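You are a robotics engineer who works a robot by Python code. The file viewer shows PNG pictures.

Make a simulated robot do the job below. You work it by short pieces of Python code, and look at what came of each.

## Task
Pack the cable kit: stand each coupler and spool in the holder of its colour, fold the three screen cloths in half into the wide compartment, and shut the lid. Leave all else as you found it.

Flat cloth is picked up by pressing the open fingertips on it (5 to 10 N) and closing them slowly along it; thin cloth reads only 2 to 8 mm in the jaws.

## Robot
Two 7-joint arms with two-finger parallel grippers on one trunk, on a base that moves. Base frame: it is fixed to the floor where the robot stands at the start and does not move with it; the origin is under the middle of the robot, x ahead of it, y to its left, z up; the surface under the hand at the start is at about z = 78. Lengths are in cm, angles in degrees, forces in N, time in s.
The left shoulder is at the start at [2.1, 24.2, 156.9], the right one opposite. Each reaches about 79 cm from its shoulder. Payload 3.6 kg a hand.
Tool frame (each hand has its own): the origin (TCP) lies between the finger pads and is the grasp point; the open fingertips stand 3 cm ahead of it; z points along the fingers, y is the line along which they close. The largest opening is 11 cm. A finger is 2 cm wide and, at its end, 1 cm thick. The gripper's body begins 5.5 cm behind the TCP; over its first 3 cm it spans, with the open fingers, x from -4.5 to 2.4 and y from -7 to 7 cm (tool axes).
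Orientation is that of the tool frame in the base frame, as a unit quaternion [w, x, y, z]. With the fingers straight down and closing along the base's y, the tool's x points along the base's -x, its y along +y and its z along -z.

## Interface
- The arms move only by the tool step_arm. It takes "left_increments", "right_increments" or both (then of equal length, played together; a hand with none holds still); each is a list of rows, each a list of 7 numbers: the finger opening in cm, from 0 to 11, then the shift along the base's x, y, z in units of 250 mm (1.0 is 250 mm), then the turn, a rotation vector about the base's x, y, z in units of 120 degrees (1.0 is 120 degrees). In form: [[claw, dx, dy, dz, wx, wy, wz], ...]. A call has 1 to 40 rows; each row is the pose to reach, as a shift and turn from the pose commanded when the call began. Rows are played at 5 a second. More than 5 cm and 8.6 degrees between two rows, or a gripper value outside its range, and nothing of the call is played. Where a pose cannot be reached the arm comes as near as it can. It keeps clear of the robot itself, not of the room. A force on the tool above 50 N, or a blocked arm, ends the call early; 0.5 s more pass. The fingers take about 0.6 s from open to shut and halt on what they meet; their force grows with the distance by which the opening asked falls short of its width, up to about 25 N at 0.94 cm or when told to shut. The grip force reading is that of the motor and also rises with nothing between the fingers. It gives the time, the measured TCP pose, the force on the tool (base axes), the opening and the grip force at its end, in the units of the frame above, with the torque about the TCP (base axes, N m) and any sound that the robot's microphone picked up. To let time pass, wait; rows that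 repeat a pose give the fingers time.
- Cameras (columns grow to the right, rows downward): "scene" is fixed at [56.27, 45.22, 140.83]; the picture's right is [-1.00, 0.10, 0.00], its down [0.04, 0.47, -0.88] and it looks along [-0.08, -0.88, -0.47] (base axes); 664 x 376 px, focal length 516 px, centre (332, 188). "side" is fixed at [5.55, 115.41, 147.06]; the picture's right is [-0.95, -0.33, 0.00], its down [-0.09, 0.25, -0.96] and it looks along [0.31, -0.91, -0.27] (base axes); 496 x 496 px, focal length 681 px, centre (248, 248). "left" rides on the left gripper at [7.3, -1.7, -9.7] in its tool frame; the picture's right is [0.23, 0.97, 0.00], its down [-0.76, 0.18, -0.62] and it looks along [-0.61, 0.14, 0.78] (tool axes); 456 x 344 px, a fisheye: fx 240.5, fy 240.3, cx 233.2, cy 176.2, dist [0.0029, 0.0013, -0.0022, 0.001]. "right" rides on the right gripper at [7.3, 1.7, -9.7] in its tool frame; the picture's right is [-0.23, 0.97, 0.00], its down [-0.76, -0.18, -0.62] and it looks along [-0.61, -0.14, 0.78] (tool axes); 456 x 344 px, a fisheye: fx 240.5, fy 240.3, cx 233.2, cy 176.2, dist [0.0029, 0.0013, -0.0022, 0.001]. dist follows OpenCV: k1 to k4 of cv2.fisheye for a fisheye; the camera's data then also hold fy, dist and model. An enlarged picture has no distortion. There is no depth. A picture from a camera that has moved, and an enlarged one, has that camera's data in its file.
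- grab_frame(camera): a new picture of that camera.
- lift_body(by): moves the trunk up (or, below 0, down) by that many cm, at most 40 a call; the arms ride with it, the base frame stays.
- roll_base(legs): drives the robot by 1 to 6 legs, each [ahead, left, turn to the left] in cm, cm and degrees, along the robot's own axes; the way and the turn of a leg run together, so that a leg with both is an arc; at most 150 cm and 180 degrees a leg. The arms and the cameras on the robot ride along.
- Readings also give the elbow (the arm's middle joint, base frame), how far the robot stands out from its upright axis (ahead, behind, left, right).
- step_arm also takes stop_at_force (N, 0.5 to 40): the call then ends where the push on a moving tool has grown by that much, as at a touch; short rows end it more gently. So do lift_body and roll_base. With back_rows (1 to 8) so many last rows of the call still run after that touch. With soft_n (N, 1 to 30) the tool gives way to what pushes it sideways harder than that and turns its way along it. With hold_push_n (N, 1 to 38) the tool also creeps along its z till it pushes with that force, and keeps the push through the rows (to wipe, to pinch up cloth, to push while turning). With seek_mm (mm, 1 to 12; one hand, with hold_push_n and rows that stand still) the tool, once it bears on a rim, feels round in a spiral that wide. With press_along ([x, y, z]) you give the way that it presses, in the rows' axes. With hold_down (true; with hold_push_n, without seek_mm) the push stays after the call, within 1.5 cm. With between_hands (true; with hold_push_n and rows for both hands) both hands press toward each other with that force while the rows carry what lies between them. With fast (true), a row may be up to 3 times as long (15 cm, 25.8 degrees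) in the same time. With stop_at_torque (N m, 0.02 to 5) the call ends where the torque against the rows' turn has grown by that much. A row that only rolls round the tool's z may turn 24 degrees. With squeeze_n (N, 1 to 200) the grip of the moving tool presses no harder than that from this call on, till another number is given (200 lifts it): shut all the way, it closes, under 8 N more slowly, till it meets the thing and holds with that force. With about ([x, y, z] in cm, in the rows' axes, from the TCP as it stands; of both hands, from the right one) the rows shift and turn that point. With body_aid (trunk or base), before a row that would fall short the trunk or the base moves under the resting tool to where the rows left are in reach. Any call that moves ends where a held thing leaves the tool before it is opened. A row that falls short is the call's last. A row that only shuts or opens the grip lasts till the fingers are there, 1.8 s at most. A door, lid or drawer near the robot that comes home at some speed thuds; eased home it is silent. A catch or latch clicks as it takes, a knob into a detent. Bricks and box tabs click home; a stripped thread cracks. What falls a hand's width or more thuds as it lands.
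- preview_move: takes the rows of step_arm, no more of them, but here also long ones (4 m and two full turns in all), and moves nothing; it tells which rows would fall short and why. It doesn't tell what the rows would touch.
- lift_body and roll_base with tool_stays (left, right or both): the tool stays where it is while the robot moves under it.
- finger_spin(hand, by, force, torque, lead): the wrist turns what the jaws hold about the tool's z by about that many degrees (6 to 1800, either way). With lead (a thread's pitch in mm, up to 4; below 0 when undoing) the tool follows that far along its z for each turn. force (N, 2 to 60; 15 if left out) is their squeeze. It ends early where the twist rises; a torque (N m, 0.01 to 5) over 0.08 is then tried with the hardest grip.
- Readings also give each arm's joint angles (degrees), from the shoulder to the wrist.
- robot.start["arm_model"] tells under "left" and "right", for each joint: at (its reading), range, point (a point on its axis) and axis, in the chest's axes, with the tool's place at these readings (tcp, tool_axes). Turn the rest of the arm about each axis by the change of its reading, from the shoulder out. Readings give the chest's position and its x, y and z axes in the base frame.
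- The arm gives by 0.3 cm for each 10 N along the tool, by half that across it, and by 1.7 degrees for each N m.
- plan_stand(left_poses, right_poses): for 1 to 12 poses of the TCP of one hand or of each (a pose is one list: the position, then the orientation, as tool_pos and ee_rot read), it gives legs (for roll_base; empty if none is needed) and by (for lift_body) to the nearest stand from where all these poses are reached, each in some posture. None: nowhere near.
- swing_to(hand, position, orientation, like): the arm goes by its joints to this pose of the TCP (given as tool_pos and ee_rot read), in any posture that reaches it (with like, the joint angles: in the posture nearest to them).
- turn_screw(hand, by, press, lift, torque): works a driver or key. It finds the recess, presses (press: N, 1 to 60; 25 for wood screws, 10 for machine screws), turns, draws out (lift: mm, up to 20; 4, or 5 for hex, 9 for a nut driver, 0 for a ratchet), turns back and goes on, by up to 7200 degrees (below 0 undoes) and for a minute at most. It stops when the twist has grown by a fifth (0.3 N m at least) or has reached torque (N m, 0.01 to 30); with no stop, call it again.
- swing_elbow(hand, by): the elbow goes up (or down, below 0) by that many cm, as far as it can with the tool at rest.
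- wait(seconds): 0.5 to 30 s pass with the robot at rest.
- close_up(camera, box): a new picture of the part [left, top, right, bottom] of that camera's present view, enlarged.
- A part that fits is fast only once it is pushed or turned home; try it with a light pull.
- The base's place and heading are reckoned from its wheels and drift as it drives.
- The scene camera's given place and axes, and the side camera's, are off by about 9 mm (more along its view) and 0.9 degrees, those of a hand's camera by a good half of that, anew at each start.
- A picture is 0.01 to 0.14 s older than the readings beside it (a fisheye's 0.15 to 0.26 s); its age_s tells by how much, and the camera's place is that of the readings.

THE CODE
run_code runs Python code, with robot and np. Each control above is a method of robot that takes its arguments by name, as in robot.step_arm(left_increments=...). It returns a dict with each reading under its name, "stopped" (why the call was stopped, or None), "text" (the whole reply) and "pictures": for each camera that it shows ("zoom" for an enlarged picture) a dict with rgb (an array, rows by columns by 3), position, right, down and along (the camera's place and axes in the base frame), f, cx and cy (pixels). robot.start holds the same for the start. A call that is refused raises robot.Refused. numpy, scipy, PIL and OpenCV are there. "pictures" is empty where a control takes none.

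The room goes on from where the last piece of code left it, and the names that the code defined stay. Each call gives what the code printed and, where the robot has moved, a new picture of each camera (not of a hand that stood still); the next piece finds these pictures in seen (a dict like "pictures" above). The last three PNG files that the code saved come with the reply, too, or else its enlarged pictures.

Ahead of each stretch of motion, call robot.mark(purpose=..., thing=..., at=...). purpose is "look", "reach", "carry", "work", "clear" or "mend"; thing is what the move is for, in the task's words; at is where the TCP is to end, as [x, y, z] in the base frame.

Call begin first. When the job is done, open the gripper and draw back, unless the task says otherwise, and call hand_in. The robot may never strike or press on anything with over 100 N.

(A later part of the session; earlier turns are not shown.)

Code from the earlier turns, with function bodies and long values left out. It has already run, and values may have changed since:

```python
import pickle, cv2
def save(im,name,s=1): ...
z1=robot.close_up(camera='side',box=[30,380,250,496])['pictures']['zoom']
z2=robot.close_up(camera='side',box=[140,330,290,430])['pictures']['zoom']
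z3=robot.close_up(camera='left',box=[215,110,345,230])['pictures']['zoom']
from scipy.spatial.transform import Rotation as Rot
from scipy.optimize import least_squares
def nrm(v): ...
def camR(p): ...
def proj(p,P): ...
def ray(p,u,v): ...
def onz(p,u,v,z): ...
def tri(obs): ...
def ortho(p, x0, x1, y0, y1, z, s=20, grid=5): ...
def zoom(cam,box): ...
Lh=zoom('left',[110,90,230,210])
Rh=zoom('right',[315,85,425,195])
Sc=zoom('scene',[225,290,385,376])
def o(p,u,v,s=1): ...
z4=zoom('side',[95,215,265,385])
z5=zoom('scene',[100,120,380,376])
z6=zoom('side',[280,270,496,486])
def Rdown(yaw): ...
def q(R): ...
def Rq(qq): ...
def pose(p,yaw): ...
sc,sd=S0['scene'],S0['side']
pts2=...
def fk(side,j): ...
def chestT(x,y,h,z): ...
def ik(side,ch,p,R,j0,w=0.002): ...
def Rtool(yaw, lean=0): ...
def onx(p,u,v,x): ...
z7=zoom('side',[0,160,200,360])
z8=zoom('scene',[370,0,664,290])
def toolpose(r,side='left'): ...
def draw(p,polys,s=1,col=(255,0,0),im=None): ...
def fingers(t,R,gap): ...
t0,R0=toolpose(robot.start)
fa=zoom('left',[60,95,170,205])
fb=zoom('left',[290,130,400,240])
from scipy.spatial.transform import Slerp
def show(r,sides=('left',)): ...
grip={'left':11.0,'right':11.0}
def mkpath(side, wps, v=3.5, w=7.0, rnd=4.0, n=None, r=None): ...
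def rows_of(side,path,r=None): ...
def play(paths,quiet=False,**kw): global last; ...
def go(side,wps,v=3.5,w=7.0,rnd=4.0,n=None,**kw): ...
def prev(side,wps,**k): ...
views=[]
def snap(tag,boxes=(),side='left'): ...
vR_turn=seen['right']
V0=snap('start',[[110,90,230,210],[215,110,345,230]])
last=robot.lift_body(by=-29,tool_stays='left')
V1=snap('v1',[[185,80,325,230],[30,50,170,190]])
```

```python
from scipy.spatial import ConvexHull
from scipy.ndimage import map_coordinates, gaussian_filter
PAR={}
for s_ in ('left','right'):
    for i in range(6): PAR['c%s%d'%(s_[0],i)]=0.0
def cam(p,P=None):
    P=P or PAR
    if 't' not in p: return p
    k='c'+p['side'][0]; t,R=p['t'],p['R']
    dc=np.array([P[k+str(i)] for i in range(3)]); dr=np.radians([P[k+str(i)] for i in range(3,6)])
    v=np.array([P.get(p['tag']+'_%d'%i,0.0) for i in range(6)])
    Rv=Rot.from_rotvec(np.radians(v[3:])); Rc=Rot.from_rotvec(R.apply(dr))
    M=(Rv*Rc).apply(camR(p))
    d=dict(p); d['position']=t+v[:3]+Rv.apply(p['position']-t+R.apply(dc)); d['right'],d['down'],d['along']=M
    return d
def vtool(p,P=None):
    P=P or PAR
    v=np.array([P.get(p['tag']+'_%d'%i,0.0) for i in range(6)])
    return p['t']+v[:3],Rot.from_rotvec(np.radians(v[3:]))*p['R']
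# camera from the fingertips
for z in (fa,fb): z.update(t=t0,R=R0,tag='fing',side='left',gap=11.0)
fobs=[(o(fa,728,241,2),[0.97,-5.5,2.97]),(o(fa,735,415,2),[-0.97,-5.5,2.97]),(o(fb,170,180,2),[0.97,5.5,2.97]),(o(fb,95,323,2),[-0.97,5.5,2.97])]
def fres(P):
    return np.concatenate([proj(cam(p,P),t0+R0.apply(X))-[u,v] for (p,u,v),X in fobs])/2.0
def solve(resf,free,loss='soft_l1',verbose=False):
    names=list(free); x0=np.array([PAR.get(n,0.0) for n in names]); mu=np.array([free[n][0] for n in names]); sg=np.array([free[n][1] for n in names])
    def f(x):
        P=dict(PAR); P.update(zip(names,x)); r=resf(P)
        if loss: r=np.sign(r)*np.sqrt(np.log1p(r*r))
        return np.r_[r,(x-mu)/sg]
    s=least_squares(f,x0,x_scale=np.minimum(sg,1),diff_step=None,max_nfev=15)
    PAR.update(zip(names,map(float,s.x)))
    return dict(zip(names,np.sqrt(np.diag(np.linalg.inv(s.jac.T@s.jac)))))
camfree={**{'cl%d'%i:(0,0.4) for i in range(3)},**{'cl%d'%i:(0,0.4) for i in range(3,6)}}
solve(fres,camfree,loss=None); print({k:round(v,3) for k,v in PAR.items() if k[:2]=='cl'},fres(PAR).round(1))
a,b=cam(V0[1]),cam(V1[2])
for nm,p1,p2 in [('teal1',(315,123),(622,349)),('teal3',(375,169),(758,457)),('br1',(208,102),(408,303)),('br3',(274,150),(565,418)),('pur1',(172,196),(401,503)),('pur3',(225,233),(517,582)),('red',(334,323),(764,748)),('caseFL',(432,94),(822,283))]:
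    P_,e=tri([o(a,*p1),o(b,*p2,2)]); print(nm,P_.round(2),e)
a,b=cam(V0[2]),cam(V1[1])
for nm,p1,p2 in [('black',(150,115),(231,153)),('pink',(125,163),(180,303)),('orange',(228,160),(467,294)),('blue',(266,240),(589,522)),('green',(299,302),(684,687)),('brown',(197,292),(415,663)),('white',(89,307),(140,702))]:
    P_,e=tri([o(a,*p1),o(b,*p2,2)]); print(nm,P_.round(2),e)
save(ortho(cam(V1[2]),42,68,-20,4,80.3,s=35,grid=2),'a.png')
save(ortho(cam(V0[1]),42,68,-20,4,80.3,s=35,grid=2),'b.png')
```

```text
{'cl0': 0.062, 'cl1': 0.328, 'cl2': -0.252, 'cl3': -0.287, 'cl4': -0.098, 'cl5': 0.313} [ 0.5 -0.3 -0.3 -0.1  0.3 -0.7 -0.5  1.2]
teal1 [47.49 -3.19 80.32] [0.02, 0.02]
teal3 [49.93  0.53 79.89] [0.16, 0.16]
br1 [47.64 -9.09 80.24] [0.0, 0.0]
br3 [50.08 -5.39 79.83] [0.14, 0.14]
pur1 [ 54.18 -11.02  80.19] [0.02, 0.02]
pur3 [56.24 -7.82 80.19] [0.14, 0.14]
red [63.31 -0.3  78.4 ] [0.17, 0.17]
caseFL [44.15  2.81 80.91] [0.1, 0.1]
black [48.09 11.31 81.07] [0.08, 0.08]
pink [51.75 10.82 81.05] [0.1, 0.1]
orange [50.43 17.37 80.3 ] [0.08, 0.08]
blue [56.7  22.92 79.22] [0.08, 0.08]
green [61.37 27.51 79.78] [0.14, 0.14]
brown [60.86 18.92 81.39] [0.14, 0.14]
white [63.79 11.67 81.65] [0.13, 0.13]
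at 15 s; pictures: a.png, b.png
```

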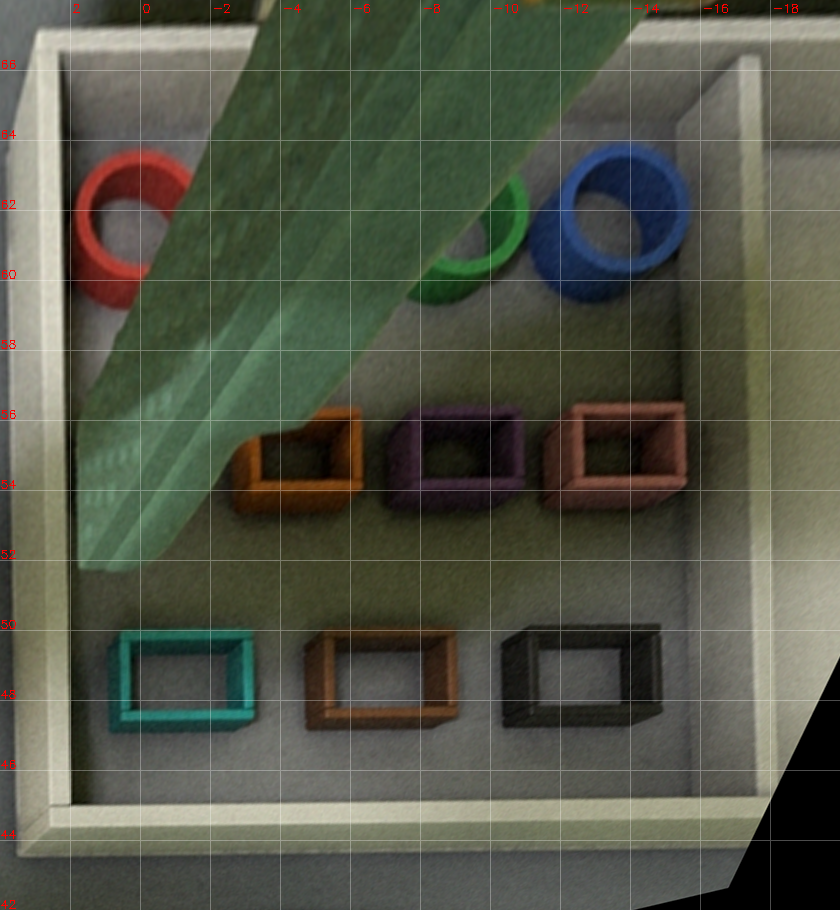

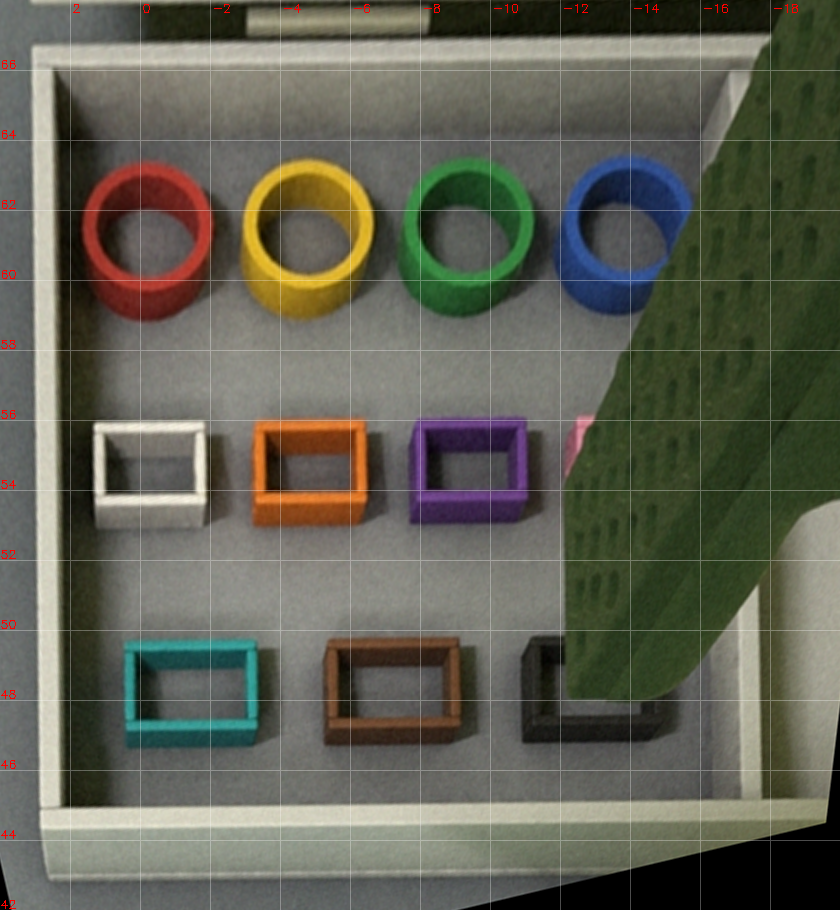

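```python
for i in range(6): PAR['cf%d'%i]=0.0
def fixed(p,tag): p.update(t=np.array(p['position'],float),R=Rot.identity(),side='fixed',tag=tag,gap=None); return p
HN={'teal':('L',0,0),'brown':('L',0,1),'black':('L',0,2),'white':('S',1,0),'orange':('S',1,1),'purple':('S',1,2),'pink':('S',1,3),'red':('R',2,0),'yellow':('R',2,1),'green':('R',2,2),'blue':('R',2,3)}
PAR.update(hx=55.15,hy=-7.0,hyaw=0.7,hrow0=-6.35,hrow2=6.6,hs3=5.75,hs4=4.58,hy0=-0.2,hzt=80.3,hh=1.45,hLl=3.75,hLw=2.5,hSl=3.2,hSw=2.25,hwall=0.3,hRo=1.87,hRi=1.5)
def hcenter(n,P):
    k,r,c=HN[n]; dx=[P['hrow0'],0,P['hrow2']][r]; dy=(1-c)*P['hs3']+P['hy0'] if r==0 else (1.5-c)*P['hs4']
    dx+=P.get('hdx_'+n,0); dy+=P.get('hdy_'+n,0)
    a=np.radians(P['hyaw']); return np.array([P['hx']+dx*np.cos(a)-dy*np.sin(a),P['hy']+dx*np.sin(a)+dy*np.cos(a)])
def rect(w,l,r=0):
    if r==0: return np.array([[w/2,l/2],[-w/2,l/2],[-w/2,-l/2],[w/2,-l/2]])
    out=[]
    for k,(sx,sy) in enumerate(((1,1),(-1,1),(-1,-1),(1,-1))):
        for a in (0,45,90):
            b=np.radians(90*k+a); out.append([sx*(w/2-r)+r*np.cos(b),sy*(l/2-r)+r*np.sin(b)])
    return np.array(out)
def circ(r,n=32): a=np.arange(n)*2*np.pi/n; r=r/np.cos(np.pi/n)**0.67; return np.c_[r*np.cos(a),r*np.sin(a)]
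def lift(xy,z,c=(0,0),yaw=0):
    a=np.radians(yaw); M=np.array([[np.cos(a),np.sin(a)],[-np.sin(a),np.cos(a)]])
    return np.c_[xy@M+c,np.full(len(xy),z)]
def rbox(w,l,h,r):
    return np.vstack([lift(rect(w-2*d,l-2*d,max(r-d,1e-3)),z) for d,z in ((0.7*r,0),(0,0.7*r),(0,h-0.7*r),(0.7*r,h))])
def holder(n,P):
    k=HN[n][0]; c=hcenter(n,P); zt=P['hzt']; zb=zt-P['hh']; y=P['hyaw']
    if k=='R': O,I=circ(P['hRo']),circ(P['hRi'])
    else:
        w,l=P['h%sw'%k],P['h%sl'%k]; O,I=rect(w,l,0.06),rect(w-2*P['hwall'],l-2*P['hwall'])
    return np.vstack([lift(O,zt,c,y),lift(O,zb,c,y)]),[lift(I,zt,c,y),lift(I,zb,c,y)]
PAR.update(pLl=2.9,pLw=1.65,pLh=4.3,pSl=2.35,pSw=1.4,pSh=4.2,pRr=1.32,pRh=3.7,pzb=78.3)
def shape(n,P):
    k=HN[n][0]
    if k=='R': return np.vstack([lift(circ(P['pRr']),z) for z in (0,P['pRh'])])
    return rbox(P['p%sw'%k],P['p%sl'%k],P['p%sh'%k],0.13)
def part(n,P):
    V=shape(n,P); a=P.get('pa_'+n,0)
    return Rot.from_euler('z',a,degrees=True).apply(V)+[P['px_'+n],P['py_'+n],P['pzb']],[]
def held(n,P,p):
    # pose in the tool frame: bottom centre gx,gy,gz; ga turn about tool z, gb about tool y, gc about tool x
    V=shape(n,P); t,R=vtool(p,P)
    Rl=Rot.from_euler('y',P['gb'],degrees=True)*Rot.from_euler('x',P['gc'],degrees=True)*Rot.from_quat([0,1,0,0])*Rot.from_euler('z',P['ga'],degrees=True)
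    return t+R.apply(Rl.apply(V)+[P['gx'],P['gy'],P['gz']]),[]
def seated(n,P):
    V=shape(n,P); c=hcenter(n,P)
    return Rot.from_euler('z',P['hyaw'],degrees=True).apply(V)+[c[0],c[1],P['hzt']-P['hh']],[]
def geom(ob,P,p):
    k,n=ob
    return holder(n,P) if k=='h' else part(n,P) if k=='p' else seated(n,P) if k=='s' else held(n,P,p)
def hull(uv): return uv[ConvexHull(uv).vertices]
def sdist(poly,Q):
    e=np.roll(poly,-1,0)-poly; L=np.linalg.norm(e,axis=1); ok=L>1e-6; e=e[ok]/L[ok,None]; nn=np.c_[e[:,1],-e[:,0]]
    return (Q@nn.T-(poly[ok]*nn).sum(1)).max(1)
def handsolids(p,P):
    if p.get('gap') is None: return []
    t,R=vtool(p,P); g=p['gap']/2; out=[]
    def bx(x0,x1,y0,y1,z0,z1): return t+R.apply([[x,y,z] for x in (x0,x1) for y in (y0,y1) for z in (z0,z1)])
    for s in (1,-1):
        out+= [bx(-1.05,1.05,s*(g-0.03),s*(g+1.0),0,3.05),bx(-1.15,1.15,s*(g-0.03),s*(g+1.7),-4.5,0.9)]
    out.append(bx(-3,2.4,-6.5,6.5,-6.3,-5.3))
    return out
def contour(polys,step):
    out=[]
    e=np.roll(polys,-1,0)-polys; L=np.linalg.norm(e,axis=1); S=np.r_[0,np.cumsum(L)]
    s=np.arange(step/2,S[-1],step); i=np.clip(np.searchsorted(S,s)-1,0,len(L)-1)
    return polys[i]+e[i]*((s-S[i])/L[i])[:,None],np.c_[e[i,1],-e[i,0]]/L[i,None]
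def feat(p):
    if 'F' not in p:
        im=p['rgb'].astype(np.float32)/255; lab=cv2.cvtColor(im,cv2.COLOR_RGB2Lab)
        p['F']=np.stack([gaussian_filter(lab[...,k],0.8) for k in range(3)],-1)
    return p['F']
def edges(p,obs,occ,rng,P=None,extra=()):
    P=P or PAR; c=cam(p,P); F=feat(p); H,W=F.shape[:2]; res=[]
    sil={ob:geom(ob,P,p) for ob in list(obs)+list(occ)}
    dist={ob:np.linalg.norm(g[0].mean(0)-c['position']) for ob,g in sil.items()}
    hs={ob:hull(proj(c,g[0])) for ob,g in sil.items() if ((g[0]-c['position'])@c['along']).min()>0.5}
    hand=[hull(proj(c,V)) for V in list(handsolids(p,P))+list(extra) if ((V-c['position'])@c['along']).min()>0.1]
    for ob in obs:
        if ob not in hs: continue
        sets=[(0,)+contour(hs[ob],4.0)]
        if sil[ob][1]:
            a,b=[hull(proj(c,V)) for V in sil[ob][1]]
            for x,y in ((a,b),(b,a)):
                Q,N=contour(x,4.0); k=sdist(y,Q)<-1; sets.append((1,Q[k],N[k]))
        for kind,Q,N in sets:
            ok=(Q[:,0]>rng+3)&(Q[:,0]<W-rng-4)&(Q[:,1]>rng+3)&(Q[:,1]<H-rng-4)
            for hh in hand:
                if len(Q): ok&=sdist(hh,Q)>rng*0.7+3
            for o2,h2 in hs.items():
                if o2!=ob and len(Q) and (dist[o2]<dist[ob] or (o2[0]=='s' and o2[1]==ob[1])): ok&=sdist(h2,Q)>rng*0.5+2
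            Q,N=Q[ok],N[ok]
            if not len(Q): continue
            s=np.arange(-rng-1,rng+1.01,0.25); T=np.c_[-N[:,1],N[:,0]]
            prof=0
            for d in (-1.5,0,1.5):
                X=(Q+d*T)[:,None,:]+s[None,:,None]*N[:,None,:]
                prof=prof+np.stack([map_coordinates(F[...,k],[X[...,1],X[...,0]],order=1) for k in range(3)],-1)/3
            g=(prof[:,8:]-prof[:,:-8])/2; s2=s[4:-4]
            wl={'black':1,'white':1,'brown':0.35}.get(ob[1],0.3)
            m=np.sqrt((wl*g[...,0])**2+g[...,1]**2+g[...,2]**2)
            mm=m*np.exp(-0.5*(s2/(rng*1.2))**2); i=mm.argmax(1); mx=m[np.arange(len(i)),i]
            wgt=np.clip(m-0.6*mx[:,None],0,None)*(np.abs(s2[None]-s2[i][:,None])<=2.5)
            sp=(wgt*s2).sum(1)/(wgt.sum(1)+1e-9)
            good=(mx>0.9)&(i>0)&(i<len(s2)-1)
            if good.any(): res.append((ob,kind,(Q+sp[:,None]*N)[good]))
    return res
def eres(p,E,P,sig=1.0):
    c=cam(p,P); out=[]; cache={}
    for ob,kind,Q in E:
        if ob not in cache: cache[ob]=geom(ob,P,p)
        g=cache[ob]
        out.append(sdist(hull(proj(c,g[0])),Q) if kind==0 else np.maximum(*[sdist(hull(proj(c,V)),Q) for V in g[1]]))
    return np.concatenate(out)/sig if out else np.zeros(0)
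def overlay(p,obs,E=None,s=2):
    c=cam(p); im=cv2.resize(p['rgb'],None,fx=s,fy=s,interpolation=cv2.INTER_CUBIC)
    for ob in obs:
        g=geom(ob,PAR,p)
        if ((g[0]-c['position'])@c['along']).min()<0.5: continue
        for V in [g[0]]+g[1][:1]:
            cv2.polylines(im,[np.round(((hull(proj(c,V))+0.5)*s-0.5)*16).astype(np.int32)],True,(255,255,255) if ob[1]!='white' else (255,0,0),1,cv2.LINE_AA,4)
    for ob,k,Q in (E or []):
        for u in Q: cv2.circle(im,tuple(np.round((u+0.5)*s-0.5).astype(int)),1,(255,0,255),-1)
    return im
def vfree(tag,st=0.25,sr=0.3): return {tag+'_%d'%i:(0,st if i<3 else sr) for i in range(6)}
def fit(jobs,free,rngs=(8,5,3),extra=None,wdown=1.0):
    for rng in rngs:
        Es=[edges(p,obs,occ,rng) for p,obs,occ in jobs]
        sig=max(0.8,rng/4)
        sd_=solve(lambda P:np.concatenate([eres(j[0],E,P,sig) for j,E in zip(jobs,Es)]+([extra(P)] if extra else [])),free)
    print('fit',[(len(r),round(float(np.median(np.abs(r))),2) if len(r) else None) for r in [eres(j[0],E,PAR) for j,E in zip(jobs,Es)]])
    return Es,sd_
Lh.update(t=t0,R=R0,tag='L0',side='left',gap=11.0); tR,RR=toolpose(robot.start,'right'); Rh.update(t=tR,R=RR,tag='R0',side='right',gap=11.0)
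fixed(Sc,'scene');fixed(z2,'side');fixed(z1,'side');z3.update(t=t0,R=R0,tag='L0',side='left',gap=11.0)
# coarse alignment of the other views by hand-picked points
def hcorner(n,sx,sy,P):
    k=HN[n][0]; c=hcenter(n,P)
    d=np.array([[sx*P['h%sw'%k]/2,sy*P['h%sl'%k]/2]]) if k!='R' else np.zeros((1,2))
    return lift(d,P['hzt'],c,P['hyaw'])[0]
man=[(o(Lh,630,252,2),'teal',-1,-1),(o(Lh,750,349,2),'teal',1,1),(o(Lh,417,210,2),'brown',-1,-1),(o(Lh,743,529,2),'white',1,1),(o(Lh,255,582,2),'blue',0,0),(o(Lh,672,654,2),'red',0,0),
(o(Rh,553,237,2),'teal',-1,-1),(o(Rh,679,292,2),'teal',1,1),(o(Rh,344,285,2),'brown',-1,-1),(o(Rh,647,472,2),'white',1,1),(o(Rh,138,690,2),'blue',0,0),
(o(Sc,203,410,1.5),'blue',0,0),(o(Sc,815,519,1.5),'brown',-1,-1),(o(Sc,428,346,1.5),'pink',1,-1),(o(Sc,778,344,1.5),'black',-1,-1),
(o(z2,210,186),'blue',0,0),(o(z2,389,251),'brown',-1,-1),(o(z2,154,245),'yellow',0,0),(o(z2,417,212),'black',-1,-1),
(o(V0[1],315,123),'teal',-1,-1),(o(V0[1],274,150),'brown',1,1),(o(V0[1],334,323),'red',0,0),(o(V0[1],197,298),'green',0,0),
(o(V1[2],622,349,2),'teal',-1,-1),(o(V1[2],758,457,2),'teal',1,1),(o(V1[2],181,255,2),'black',-1,-1),(o(V1[2],377,558,2),'pink',1,1),(o(V1[2],375,683,2),'blue',0,0)]
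def mres(P): return np.concatenate([proj(cam(p,P),hcorner(n,sx,sy,P))-[u,v] for (p,u,v),n,sx,sy in man])/1.5
vf={**vfree('L0',0.5,0.5),**vfree('R0',0.7,0.7),**vfree('scene',0.9,0.9),**vfree('side',0.9,0.9),**vfree('start',0.25,0.25),**vfree('v1',0.1,0.15)}
gf={k:(PAR[k],2.0) for k in ('hx','hy','hyaw','hrow0','hrow2','hs3','hs4','hy0','hzt')}
solve(mres,{**vf,**gf},loss=None); print(mres(PAR).round(1))
HO=[('h',n) for n in HN]
gf.update({k:(PAR[k],0.3) for k in ('hh','hLl','hLw','hSl','hSw','hwall','hRo','hRi')})
jobs=[(p,HO,[]) for p in (Lh,Rh,Sc,V0[1],V1[2])]+[(z2,[x for x in HO if x[1] not in('red','white','teal')],[])]
import time;t_=time.time()
Es,sd_=fit(jobs,{**vf,**gf},rngs=(4,3,2)); print(time.time()-t_)
print({k:(round(PAR[k],3),round(sd_[k],3)) for k in gf}); print({k:round(PAR[k],2) for k in vf})
save(overlay(V1[2],HO,Es[4]),'a.png');save(overlay(Rh,HO,Es[1]),'b.png');save(overlay(Sc,HO,Es[2],s=2),'c.png')
```

```text
[-0.2 -0.8 -0.9  0.9  0.7 -0.8  0.   0.1 -0.1  0.9  0.7 -0.1  1.9  0.2
 -0.8 -0.5 -0.9 -0.1 -1.   0.3  1.   0.1  0.5  0.3 -0.8  0.8  0.1 -0.2
  0.2 -1.   0.1 -0.  -0.1 -0.1  0.5  0.1 -0.4  0.1 -0.1 -1.9 -0.2  1.2
  0.6  0.2 -0.3  0.8  0.4  0.3 -0.4  0.3  0.6 -0.4 -0.9 -0.3  0.1 -0. ]
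fit [(709, 0.15), (354, 0.15), (477, 0.2), (703, 0.15), (538, 0.18), (355, 0.18)]
50.03575301170349
{'hx': (55.38, np.float64(0.153)), 'hy': (-7.162, np.float64(0.136)), 'hyaw': (0.613, np.float64(0.118)), 'hrow0': (-6.436, np.float64(0.038)), 'hrow2': (6.835, np.float64(0.04)), 'hs3': (5.839, np.float64(0.034)), 'hs4': (4.63, np.float64(0.027)), 'hy0': (-0.002, np.float64(0.006)), 'hzt': (80.323, np.float64(0.21)), 'hh': (1.137, np.float64(0.009)), 'hLl': (3.782, np.float64(0.023)), 'hLw': (2.563, np.float64(0.016)), 'hSl': (3.172, np.float64(0.019)), 'hSw': (2.372, np.float64(0.015)), 'hwall': (0.255, np.float64(0.004)), 'hRo': (1.864, np.float64(0.011)), 'hRi': (1.462, np.float64(0.01))}
{'L0_0': -0.14, 'L0_1': 0.45, 'L0_2': 0.06, 'L0_3': 0.18, 'L0_4': -0.3, 'L0_5': 0.74, 'R0_0': 0.6, 'R0_1': -0.05, 'R0_2': -0.77, 'R0_3': -0.06, 'R0_4': -0.16, 'R0_5': 0.15, 'scene_0': 0.22, 'scene_1': 1.09, 'scene_2': -1.11, 'scene_3': -0.6, 'scene_4': 0.09, 'scene_5': 0.03, 'side_0': -0.3, 'side_1': -0.12, 'side_2': -0.14, 'side_3': 0.33, 'side_4': 0.38, 'side_5': 0.78, 'start_0': 0.03, 'start_1': 0.07, 'start_2': 0.17, 'start_3': 0.05, 'start_4': -0.46, 'start_5': -0.04, 'v1_0': -0.01, 'v1_1': -0.04, 'v1_2': 0.0, 'v1_3': 0.01, 'v1_4': -0.51, 'v1_5': -0.11}
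at 15 s; pictures: a.png, b.png, c.png
```

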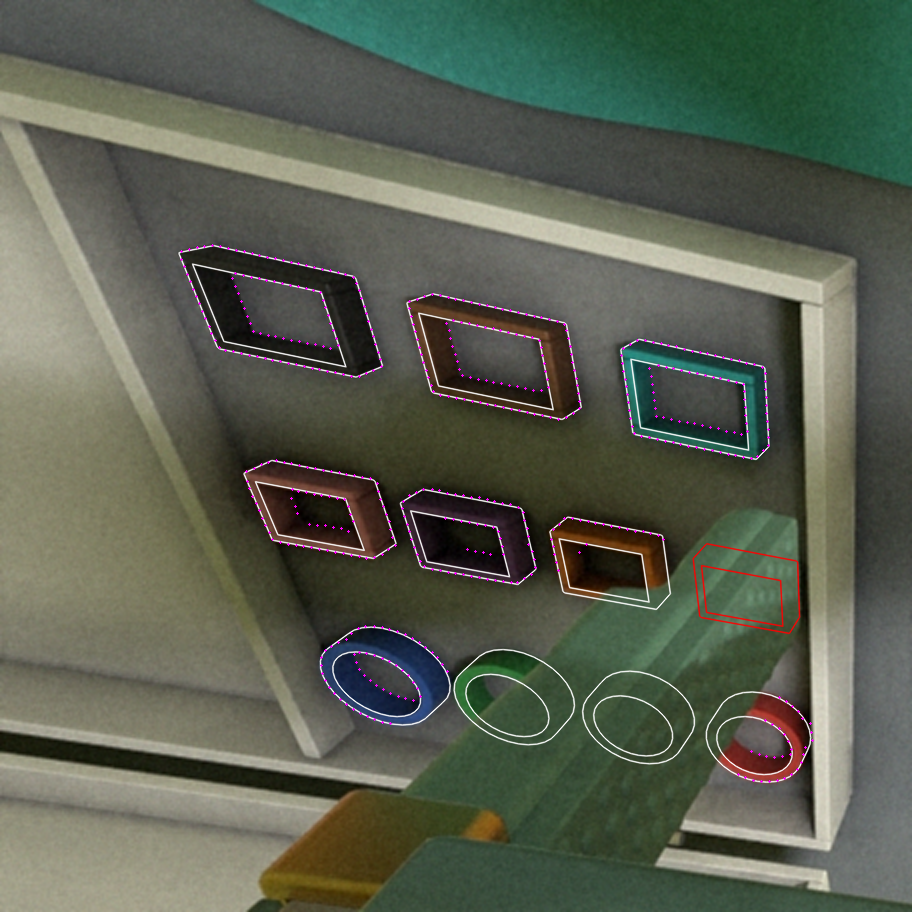

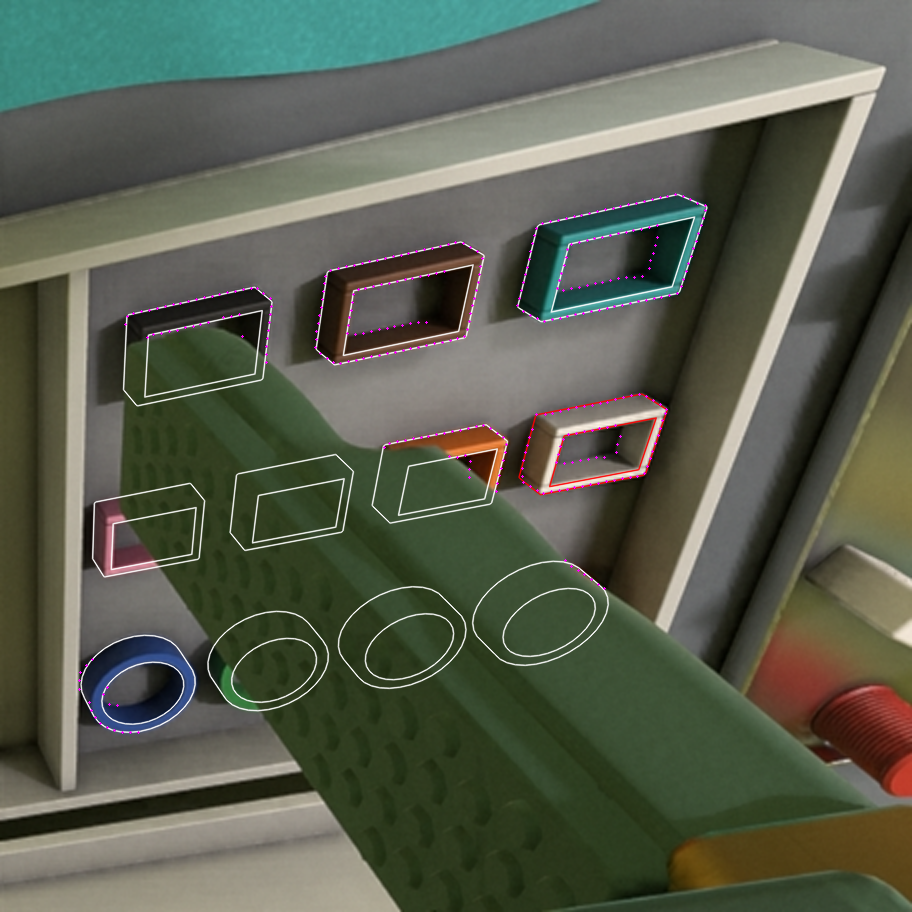

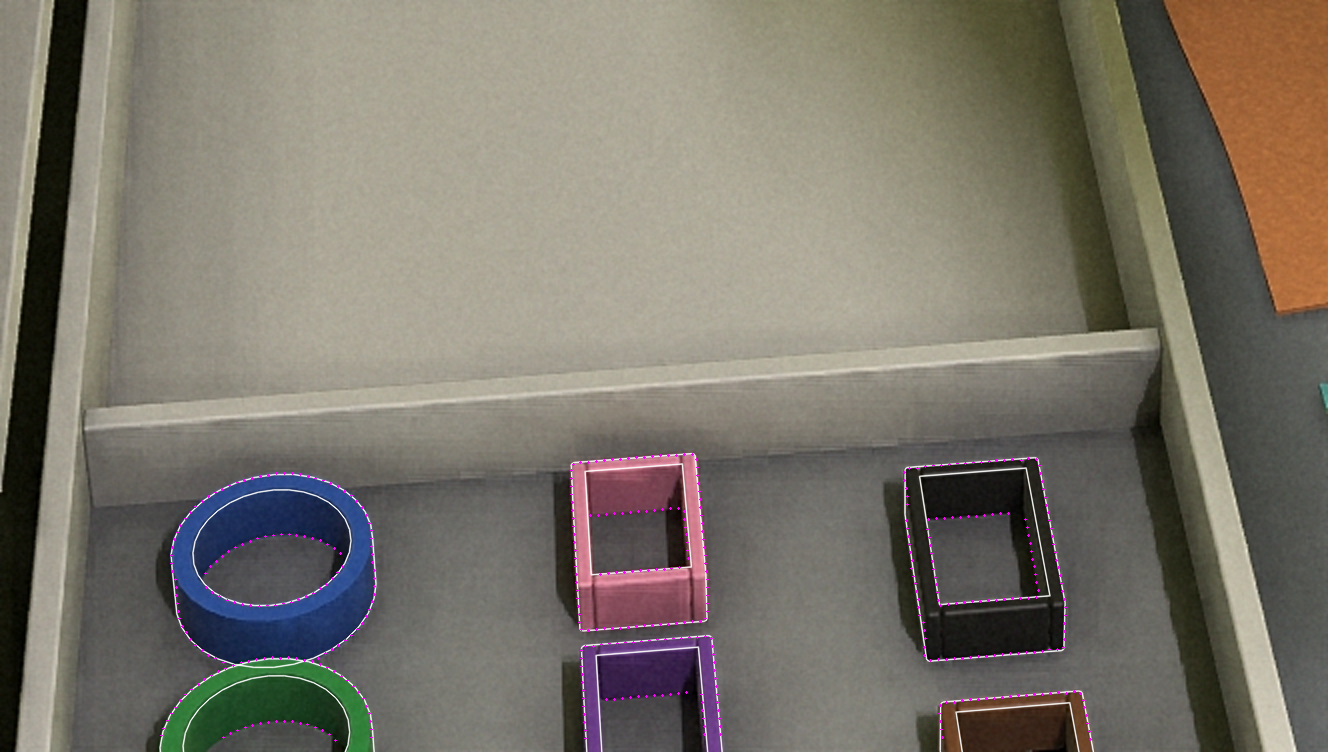

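```python
a,b,c_=cam(V0[2]),cam(V1[1]),cam(z1)
init={'black':((150,115),(231,153),(428,321),-3),'pink':((125,163),(180,303),(390,314),-10),'orange':((228,160),(467,294),(378,356),-52),'blue':((266,240),(589,522),(286,378),0),'green':((299,302),(684,687),(200,398),0),'brown':((197,292),(415,663),(243,339),10),'white':((89,307),(140,702),(251,293),-45),'teal':((163,371),None,(149,322),0),'red':((100,378),None,(157,298),0),'yellow':((223,385),None,(104,359),0)}
for n,(p1,p2,p3,ang) in init.items():
    P_,e=tri([o(a,*p1),o(c_,*p3)]+([o(b,*p2,2)] if p2 else [])); print(n,P_.round(2),e)
    PAR.update({'px_'+n:P_[0],'py_'+n:P_[1],'pa_'+n:ang})
P_=onz(c_,235,414,82.3);print(P_);PAR.update(px_purple=P_[0],py_purple=P_[1],pa_purple=10)
PO=[('p',n) for n in HN]
PAR.update(pLl=2.9,pLw=1.7,pSl=2.3,pSw=1.5,pzb=78.6,pLh=4.0,pSh=4.0,pRh=3.6)
save(overlay(V1[1],PO),'a.png');save(overlay(z1,PO),'b.png')
```

```text
black [47.9  11.19 82.28] [0.07, 0.11, 0.05]
pink [51.56 10.74 82.01] [0.02, 0.03, 0.03]
orange [49.93 16.93 81.94] [0.03, 0.01, 0.02]
blue [55.48 21.9  81.67] [0.02, 0.02, 0.04]
green [60.34 26.55 81.63] [0.01, 0.02, 0.02]
brown [60.8  18.77 82.12] [0.08, 0.16, 0.09]
white [63.99 11.67 82.01] [0.05, 0.08, 0.07]
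teal [69.33 19.07 82.13] [0.13, 0.13]
red [71.47 14.61 81.71] [0.02, 0.02]
yellow [70.16 24.45 81.68] [0.04, 0.04]
[56.31848664 28.40123067 82.3       ]
at 15 s; pictures: a.png, b.png
```

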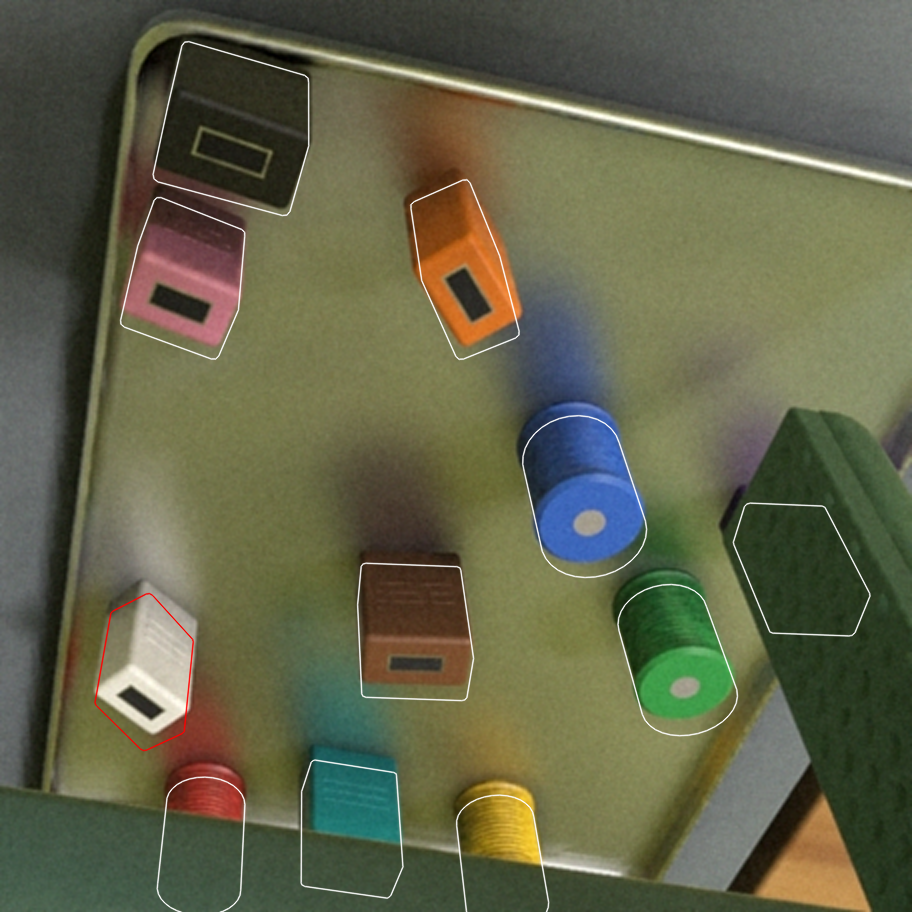

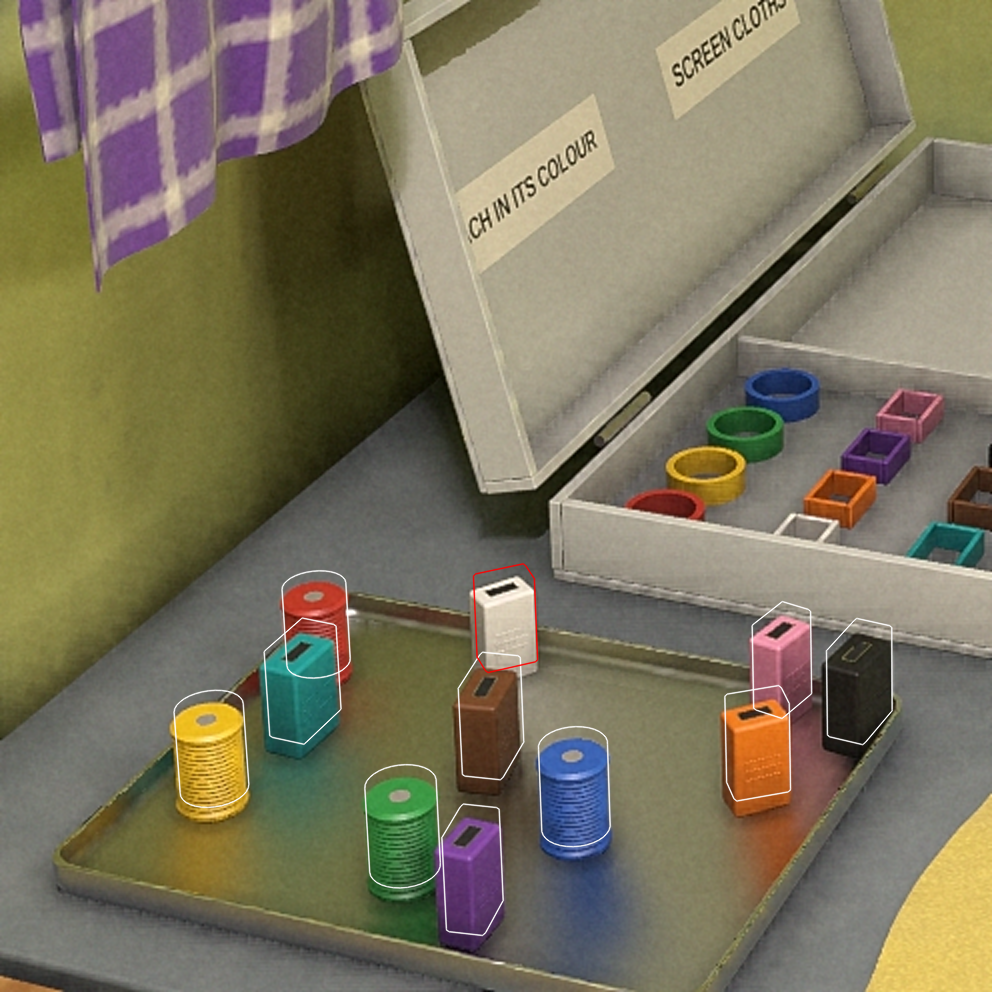

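```python
PAR.update(pzb=78.05,pLh=4.1,pSh=4.0,pRh=3.6,pa_orange=-58,pa_white=-48,py_purple=28.0,px_purple=56.4)
pf={}
for n in HN:
    pf['px_'+n]=(PAR['px_'+n],1);pf['py_'+n]=(PAR['py_'+n],1)
    if HN[n][0]!='R': pf['pa_'+n]=(PAR['pa_'+n],10)
pd={k:(PAR[k],0.3) for k in ('pLl','pLw','pLh','pSl','pSw','pSh','pRr','pRh','pzb')}
jp=[(p,PO,[]) for p in (z3,V0[2],V1[1],z1)]
t_=time.time()
Es,sd_=fit(jp,{**pf,**pd},rngs=(6,3))
Es,sd_=fit(jp+jobs,{**pf,**pd,**vf,**gf,**camfree},rngs=(2,),extra=fres); print(time.time()-t_)
print({k:round(PAR[k],3) for k in list(pd)+list(gf)+list(camfree)}); print({k:round(PAR[k],2) for k in vf})
for n in HN: print(n,round(PAR['px_'+n],2),round(PAR['py_'+n],2),round(PAR.get('pa_'+n,0),1),hcenter(n,PAR).round(2))
save(overlay(V1[1],PO,Es[2]),'a.png');save(overlay(z1,PO,Es[3]),'b.png')
```

```text
fit [(353, 0.23), (364, 0.22), (422, 0.39), (414, 0.43)]
fit [(354, 0.18), (363, 0.2), (419, 0.19), (415, 0.19), (708, 0.15), (355, 0.15), (477, 0.2), (703, 0.15), (538, 0.17), (356, 0.2)]
58.04111671447754
{'pLl': 2.965, 'pLw': 1.789, 'pLh': 3.9, 'pSl': 2.376, 'pSw': 1.567, 'pSh': 3.939, 'pRr': 1.331, 'pRh': 3.658, 'pzb': 78.018, 'hx': 55.354, 'hy': -7.132, 'hyaw': 0.515, 'hrow0': -6.435, 'hrow2': 6.838, 'hs3': 5.825, 'hs4': 4.623, 'hy0': 0.0, 'hzt': 80.369, 'hh': 1.137, 'hLl': 3.773, 'hLw': 2.56, 'hSl': 3.165, 'hSw': 2.371, 'hwall': 0.253, 'hRo': 1.864, 'hRi': 1.462, 'cl0': 0.196, 'cl1': 0.315, 'cl2': -0.188, 'cl3': -0.381, 'cl4': -0.666, 'cl5': 0.386}
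{'L0_0': -0.16, 'L0_1': 0.48, 'L0_2': -0.03, 'L0_3': 0.13, 'L0_4': 0.11, 'L0_5': 0.75, 'R0_0': 0.51, 'R0_1': 0.08, 'R0_2': -0.76, 'R0_3': -0.13, 'R0_4': -0.24, 'R0_5': 0.01, 'scene_0': 0.26, 'scene_1': 1.05, 'scene_2': -0.98, 'scene_3': -0.52, 'scene_4': 0.06, 'scene_5': -0.07, 'side_0': -0.52, 'side_1': -0.2, 'side_2': -0.22, 'side_3': 0.33, 'side_4': 0.28, 'side_5': 0.83, 'start_0': -0.0, 'start_1': 0.09, 'start_2': 0.07, 'start_3': -0.0, 'start_4': -0.07, 'start_5': -0.04, 'v1_0': -0.01, 'v1_1': -0.05, 'v1_2': 0.02, 'v1_3': 0.03, 'v1_4': -0.07, 'v1_5': -0.11}
teal 69.46 19.09 -1.4 [48.87 -1.36]
brown 60.93 18.82 11.0 [48.92 -7.19]
black 47.96 11.22 -6.1 [ 48.97 -13.01]
white 64.05 11.65 -35.2 [55.29 -0.2 ]
orange 49.96 16.96 -44.4 [55.33 -4.82]
purple 56.42 28.4 0.3 [55.37 -9.44]
pink 51.58 10.74 -11.3 [ 55.42 -14.07]
red 71.5 14.57 0 [62.13 -0.14]
yellow 70.23 24.49 0 [62.17 -4.76]
green 60.34 26.55 0 [62.21 -9.38]
blue 55.47 21.9 0 [ 62.25 -14.01]
at 15 s; pictures: a.png, b.png
```

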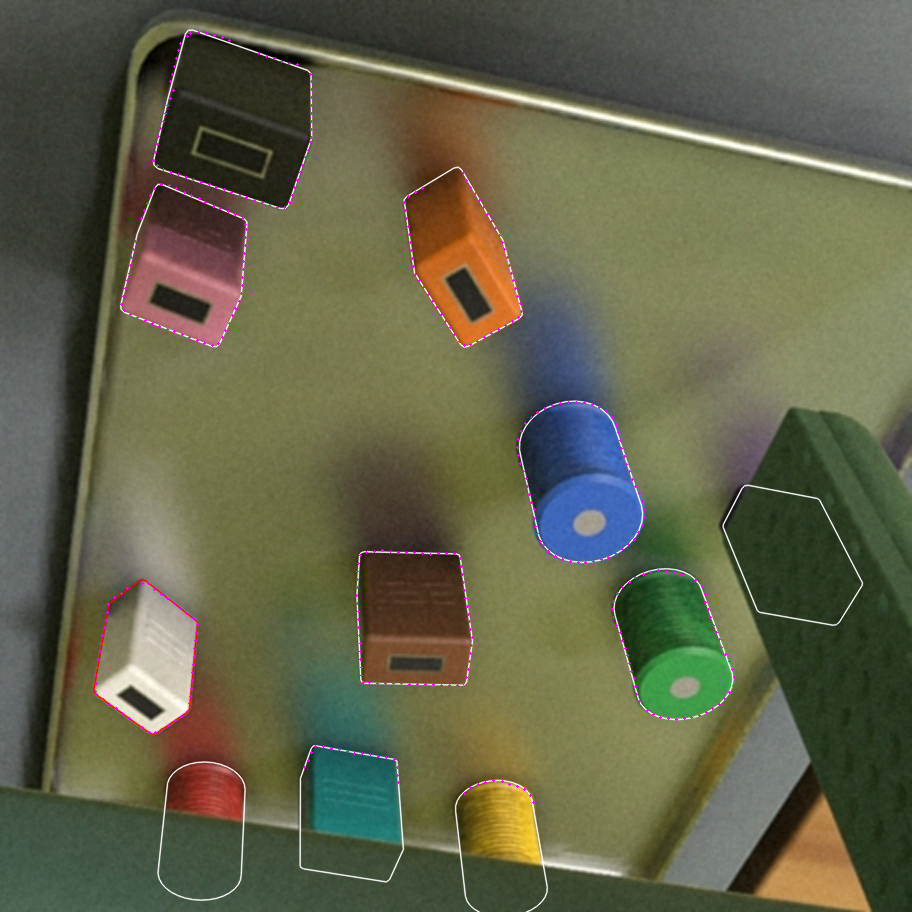

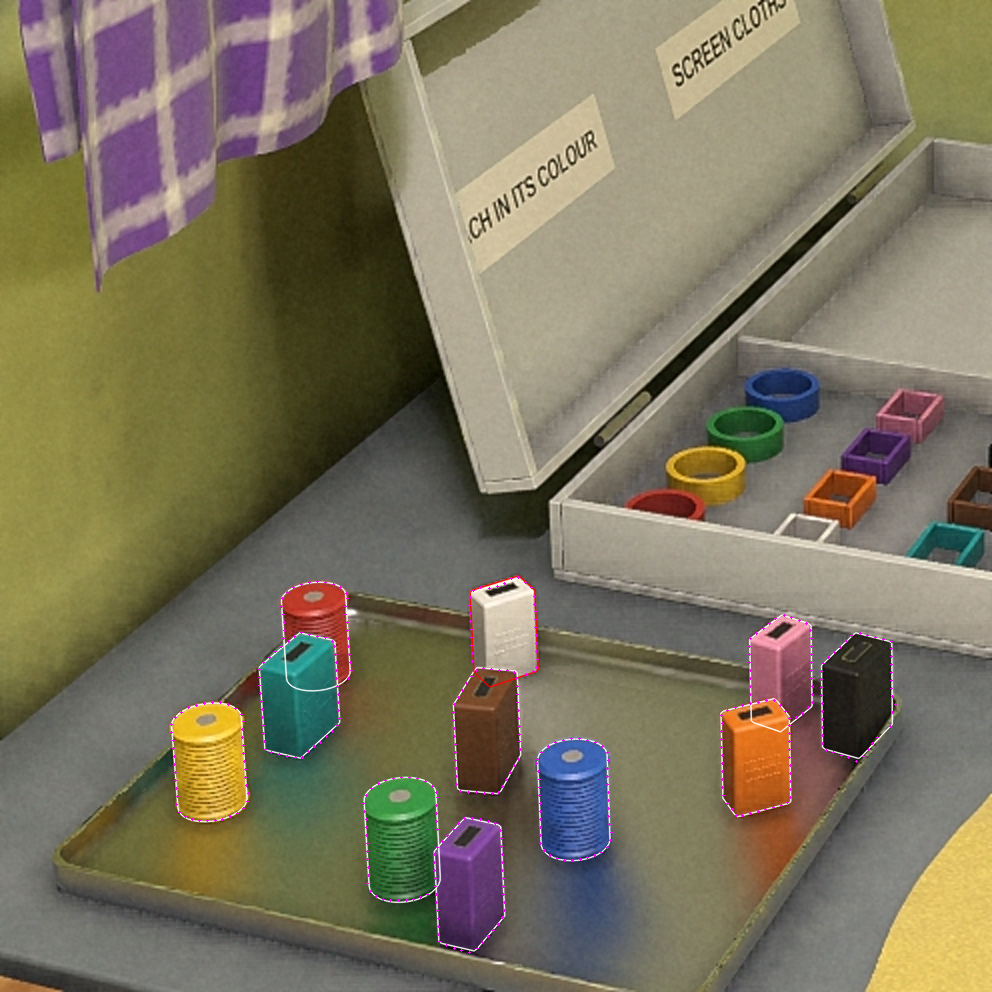

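```python
for z,tg in ((z4,'side'),(z5,'scene'),(z6,'side'),(z7,'side'),(z8,'scene'),(sc,'scene'),(sd,'side')): fixed(z,tg)
def T(*obs):
    P_,e=tri([(cam(p),u,v) for p,u,v in obs]); return P_.round(2),e
for k,v in pts2.items(): print(k,*T(*v))
print('caseFL top',*T(o(Lh,864,196,2),o(Rh,884,68,2),o(z2,374,331),o(V1[2],822,283,2)))
print('caseFL in',*T(o(Lh,840,214,2),o(Rh,853,98,2),o(V1[2],802,303,2)))
print('caseBL top',*T(o(Lh,745,780,2),o(z2,40,273),o(V1[2],832,849,2)))
print('caseBL in',*T(o(Lh,731,763,2),o(V1[2],814,835,2),o(z2,53,271)))
print('divB',*T(o(V1[2],319,757,2),o(Rh,76,789,2),o(Sc,64,322,1.5),o(z2,178,154)))
print('divF',*T(o(V1[2],20,123,2),o(Rh,87,270,2),o(Sc,870,262,1.5),o(Lh,105,59,2)))
print('lidBL',*T(o(Lh,740,808,2),o(z4,316,985,2),o(V1[2],827,872,2)))
print('lidBL back',onz(cam(z4),124,490,82).round(1))
print('caseFL bottom',*T(o(Lh,868,150,2),o(z2,376,387),o(V1[2],856,260,2)))
c0=cam(V1[0]); t,R=vtool(V1[0])
for nm,uv,zz in (('barL',(55,235),-5.5),('barL2',(72,203),-5.5),('barR',(385,240),-5.5),('barR2',(398,275),-5.5),('barMid',(230,215),-5.5)):
    d=R.inv().apply(ray(c0,*uv)); o_=R.inv().apply(c0['position']-t); print(nm,(o_+d*(zz-o_[2])/d[2]).round(1),(o_+d*(1.5-o_[0])/d[0]).round(1))
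```

```text
lidTR [ 73.   -45.37 103.47] [0.04, 0.04]
lidBR [ 67.32 -45.54  82.45] [0.06, 0.06]
caseBR [ 66.75 -46.95  81.11] [0.09, 0.09]
tabR [ 75.16 -25.1  104.47] [0.02, 0.02]
tabL [ 75.34 -17.71 104.38] [0.12, 0.12]
caseFR [ 44.57 -45.65  81.87] [0.04, 0.04]
purpleTop [ 70.04   6.56 125.41] [0.04, 0.04]
yelTowelTL [ 54.   -54.89 104.92] [0.57, 0.57]
yelTowelBL [ 55.54 -53.76  87.08] [0.07, 0.07]
yelTowelBR [ 28.04 -51.88  85.19] [0.09, 0.09]
railL [ 63.58 -62.04 104.02] [0.05, 0.05]
matFR [ 16.12 -47.28  77.78] [0.16, 0.16]
orFR [ 17.65 -44.98  77.91] [0.04, 0.04]
orBR [ 41.82 -44.84  78.04] [0.03, 0.03]
orBL [ 41.77 -21.63  77.7 ] [0.07, 0.07]
orFL [ 17.56 -21.86  77.47] [0.04, 0.04]
caseFL top [44.27  2.89 81.45] [0.11, 0.03, 0.11, 0.02]
caseFL in [44.84  2.35 81.51] [0.07, 0.04, 0.03]
caseBL top [66.19  3.17 81.48] [0.04, 0.03, 0.05]
caseBL in [65.61  2.49 81.39] [0.04, 0.05, 0.01]
divB [ 65.78 -16.57  81.17] [0.03, 0.07, 0.01, 0.08]
divF [ 45.13 -16.76  81.18] [0.01, 0.06, 0.06, 0.01]
lidBL [66.86  3.16 82.22] [0.04, 0.02, 0.05]
lidBL back [69.4  3.3 82. ]
caseFL bottom [44.26  2.91 77.82] [0.03, 0.02, 0.01]
barL [-0.7 -7.1 -5.5] [ 1.5 -5.5 -6.7]
barL2 [ 1.7 -5.5 -5.5] [ 1.5 -5.6 -5.4]
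barR [ 2.   5.8 -5.5] [ 1.5  6.5 -5. ]
barR2 [-1.   9.7 -5.5] [ 1.5  6.4 -6.8]
barMid [ 2.5 -0.4 -5.5] [ 1.5 -0.2 -4.6]
at 15 s; pictures: none, as the robot has not moved
```

```python
HEI={'L':4.0,'S':3.95,'R':3.66}; WID={'L':3.0,'S':2.4,'R':2.66}; DEP={'L':1.6,'S':1.55,'R':1.45}
ontray=set(HN); placed=[]
OFF={'tray':np.zeros(6),'case':np.zeros(6)}
def told(p,R,off): return np.array(p)-off[:3],Rot.from_rotvec(np.radians(off[3:])).inv()*R
def voff(tag): return np.array([PAR.get(tag+'_%d'%i,0.0) for i in range(6)])
def grasp_pose(n,yaw=None,lean=0):
    k=HN[n][0]; yaw=PAR['pa_'+n] if yaw is None else yaw
    R=Rtool(yaw,lean); tip=np.array([PAR['px_'+n],PAR['py_'+n],PAR['pzb']+HEI[k]-DEP[k]])
    if lean: tip=tip+R.apply([0,0,0.8])+[0,0,0.8+0.5*np.sin(np.radians(lean))]
    return tip-R.apply([0,0,3]),R
def boxat(P,w,side='left'):
    t,R=toolpose(last,side); p=robot.grab_frame(camera=side)['pictures'][side]; p.update(t=t,R=R,side=side,tag='none')
    u,v=proj(cam(p),np.array(P)); u=np.clip(u,w/2,456-w/2); v=np.clip(v,w/2,344-w/2)
    return [u-w/2,v-w/2,u+w/2,v+w/2]
def look_part(n,own=True):
    tag='p_'+n+str(len(views)); c=[PAR['px_'+n],PAR['py_'+n],80.5]
    V=snap(tag,[boxat(c,120),boxat(c,230)])
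    for i in range(6): PAR[tag+'_%d'%i]=OFF['tray'][i]
    obs=[('p',m) for m in ontray]; oth=[x for x in obs if x[1]!=n]
    fr={tag+'_%d'%i:(OFF['tray'][i],0.25) for i in range(6)}
    E,_=fit([(V[2],obs,[])],fr,rngs=(10,5))
    if own:
        fr.update({'px_'+n:(PAR['px_'+n],0.06),'py_'+n:(PAR['py_'+n],0.06)})
        if HN[n][0]!='R': fr['pa_'+n]=(PAR['pa_'+n],3)
    E,_=fit([(V[1],[('p',n)],oth),(V[2],obs,[])],fr,rngs=(6,3))
    OFF['tray']=voff(tag); print('off',OFF['tray'].round(2),n,round(PAR['px_'+n],2),round(PAR['py_'+n],2),round(PAR.get('pa_'+n,0),1))
    save(np.hstack([overlay(V[1],obs,E[0],s=1.5),overlay(V[2],obs,E[1],s=1.5)]),'a.png'); return V
n='black'; p,R=grasp_pose(n)
robot.mark(purpose='reach',thing='black coupler',at=list(map(float,p)))
go('left',[(p+[0,0,4],R,4.6)])
V=look_part(n)
```

```text
t 16.1 stop=None
 left pos [47.99 11.2  87.36] z_ax [-0.    -0.002 -1.   ] yaw -6.2 gap 4.61 gripF 0.1 F [0.0, 0.0, 0.0] T [0.0, -0.01, 0.01] j [ -20.   42.   12.  120.   82. -117.   89.] elbow [30.18, 34.08, 105.81] ["left joints allow a turn about the tool's z of: [260.0, -110.0]"]
fit [(173, 0.25)]
fit [(131, 0.24), (175, 0.22)]
off [-0.08 -0.06 -0.04  0.33 -0.01  0.07] black 47.97 11.21 -6.5
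at 16 s; pictures: scene, left, side, a.png
```

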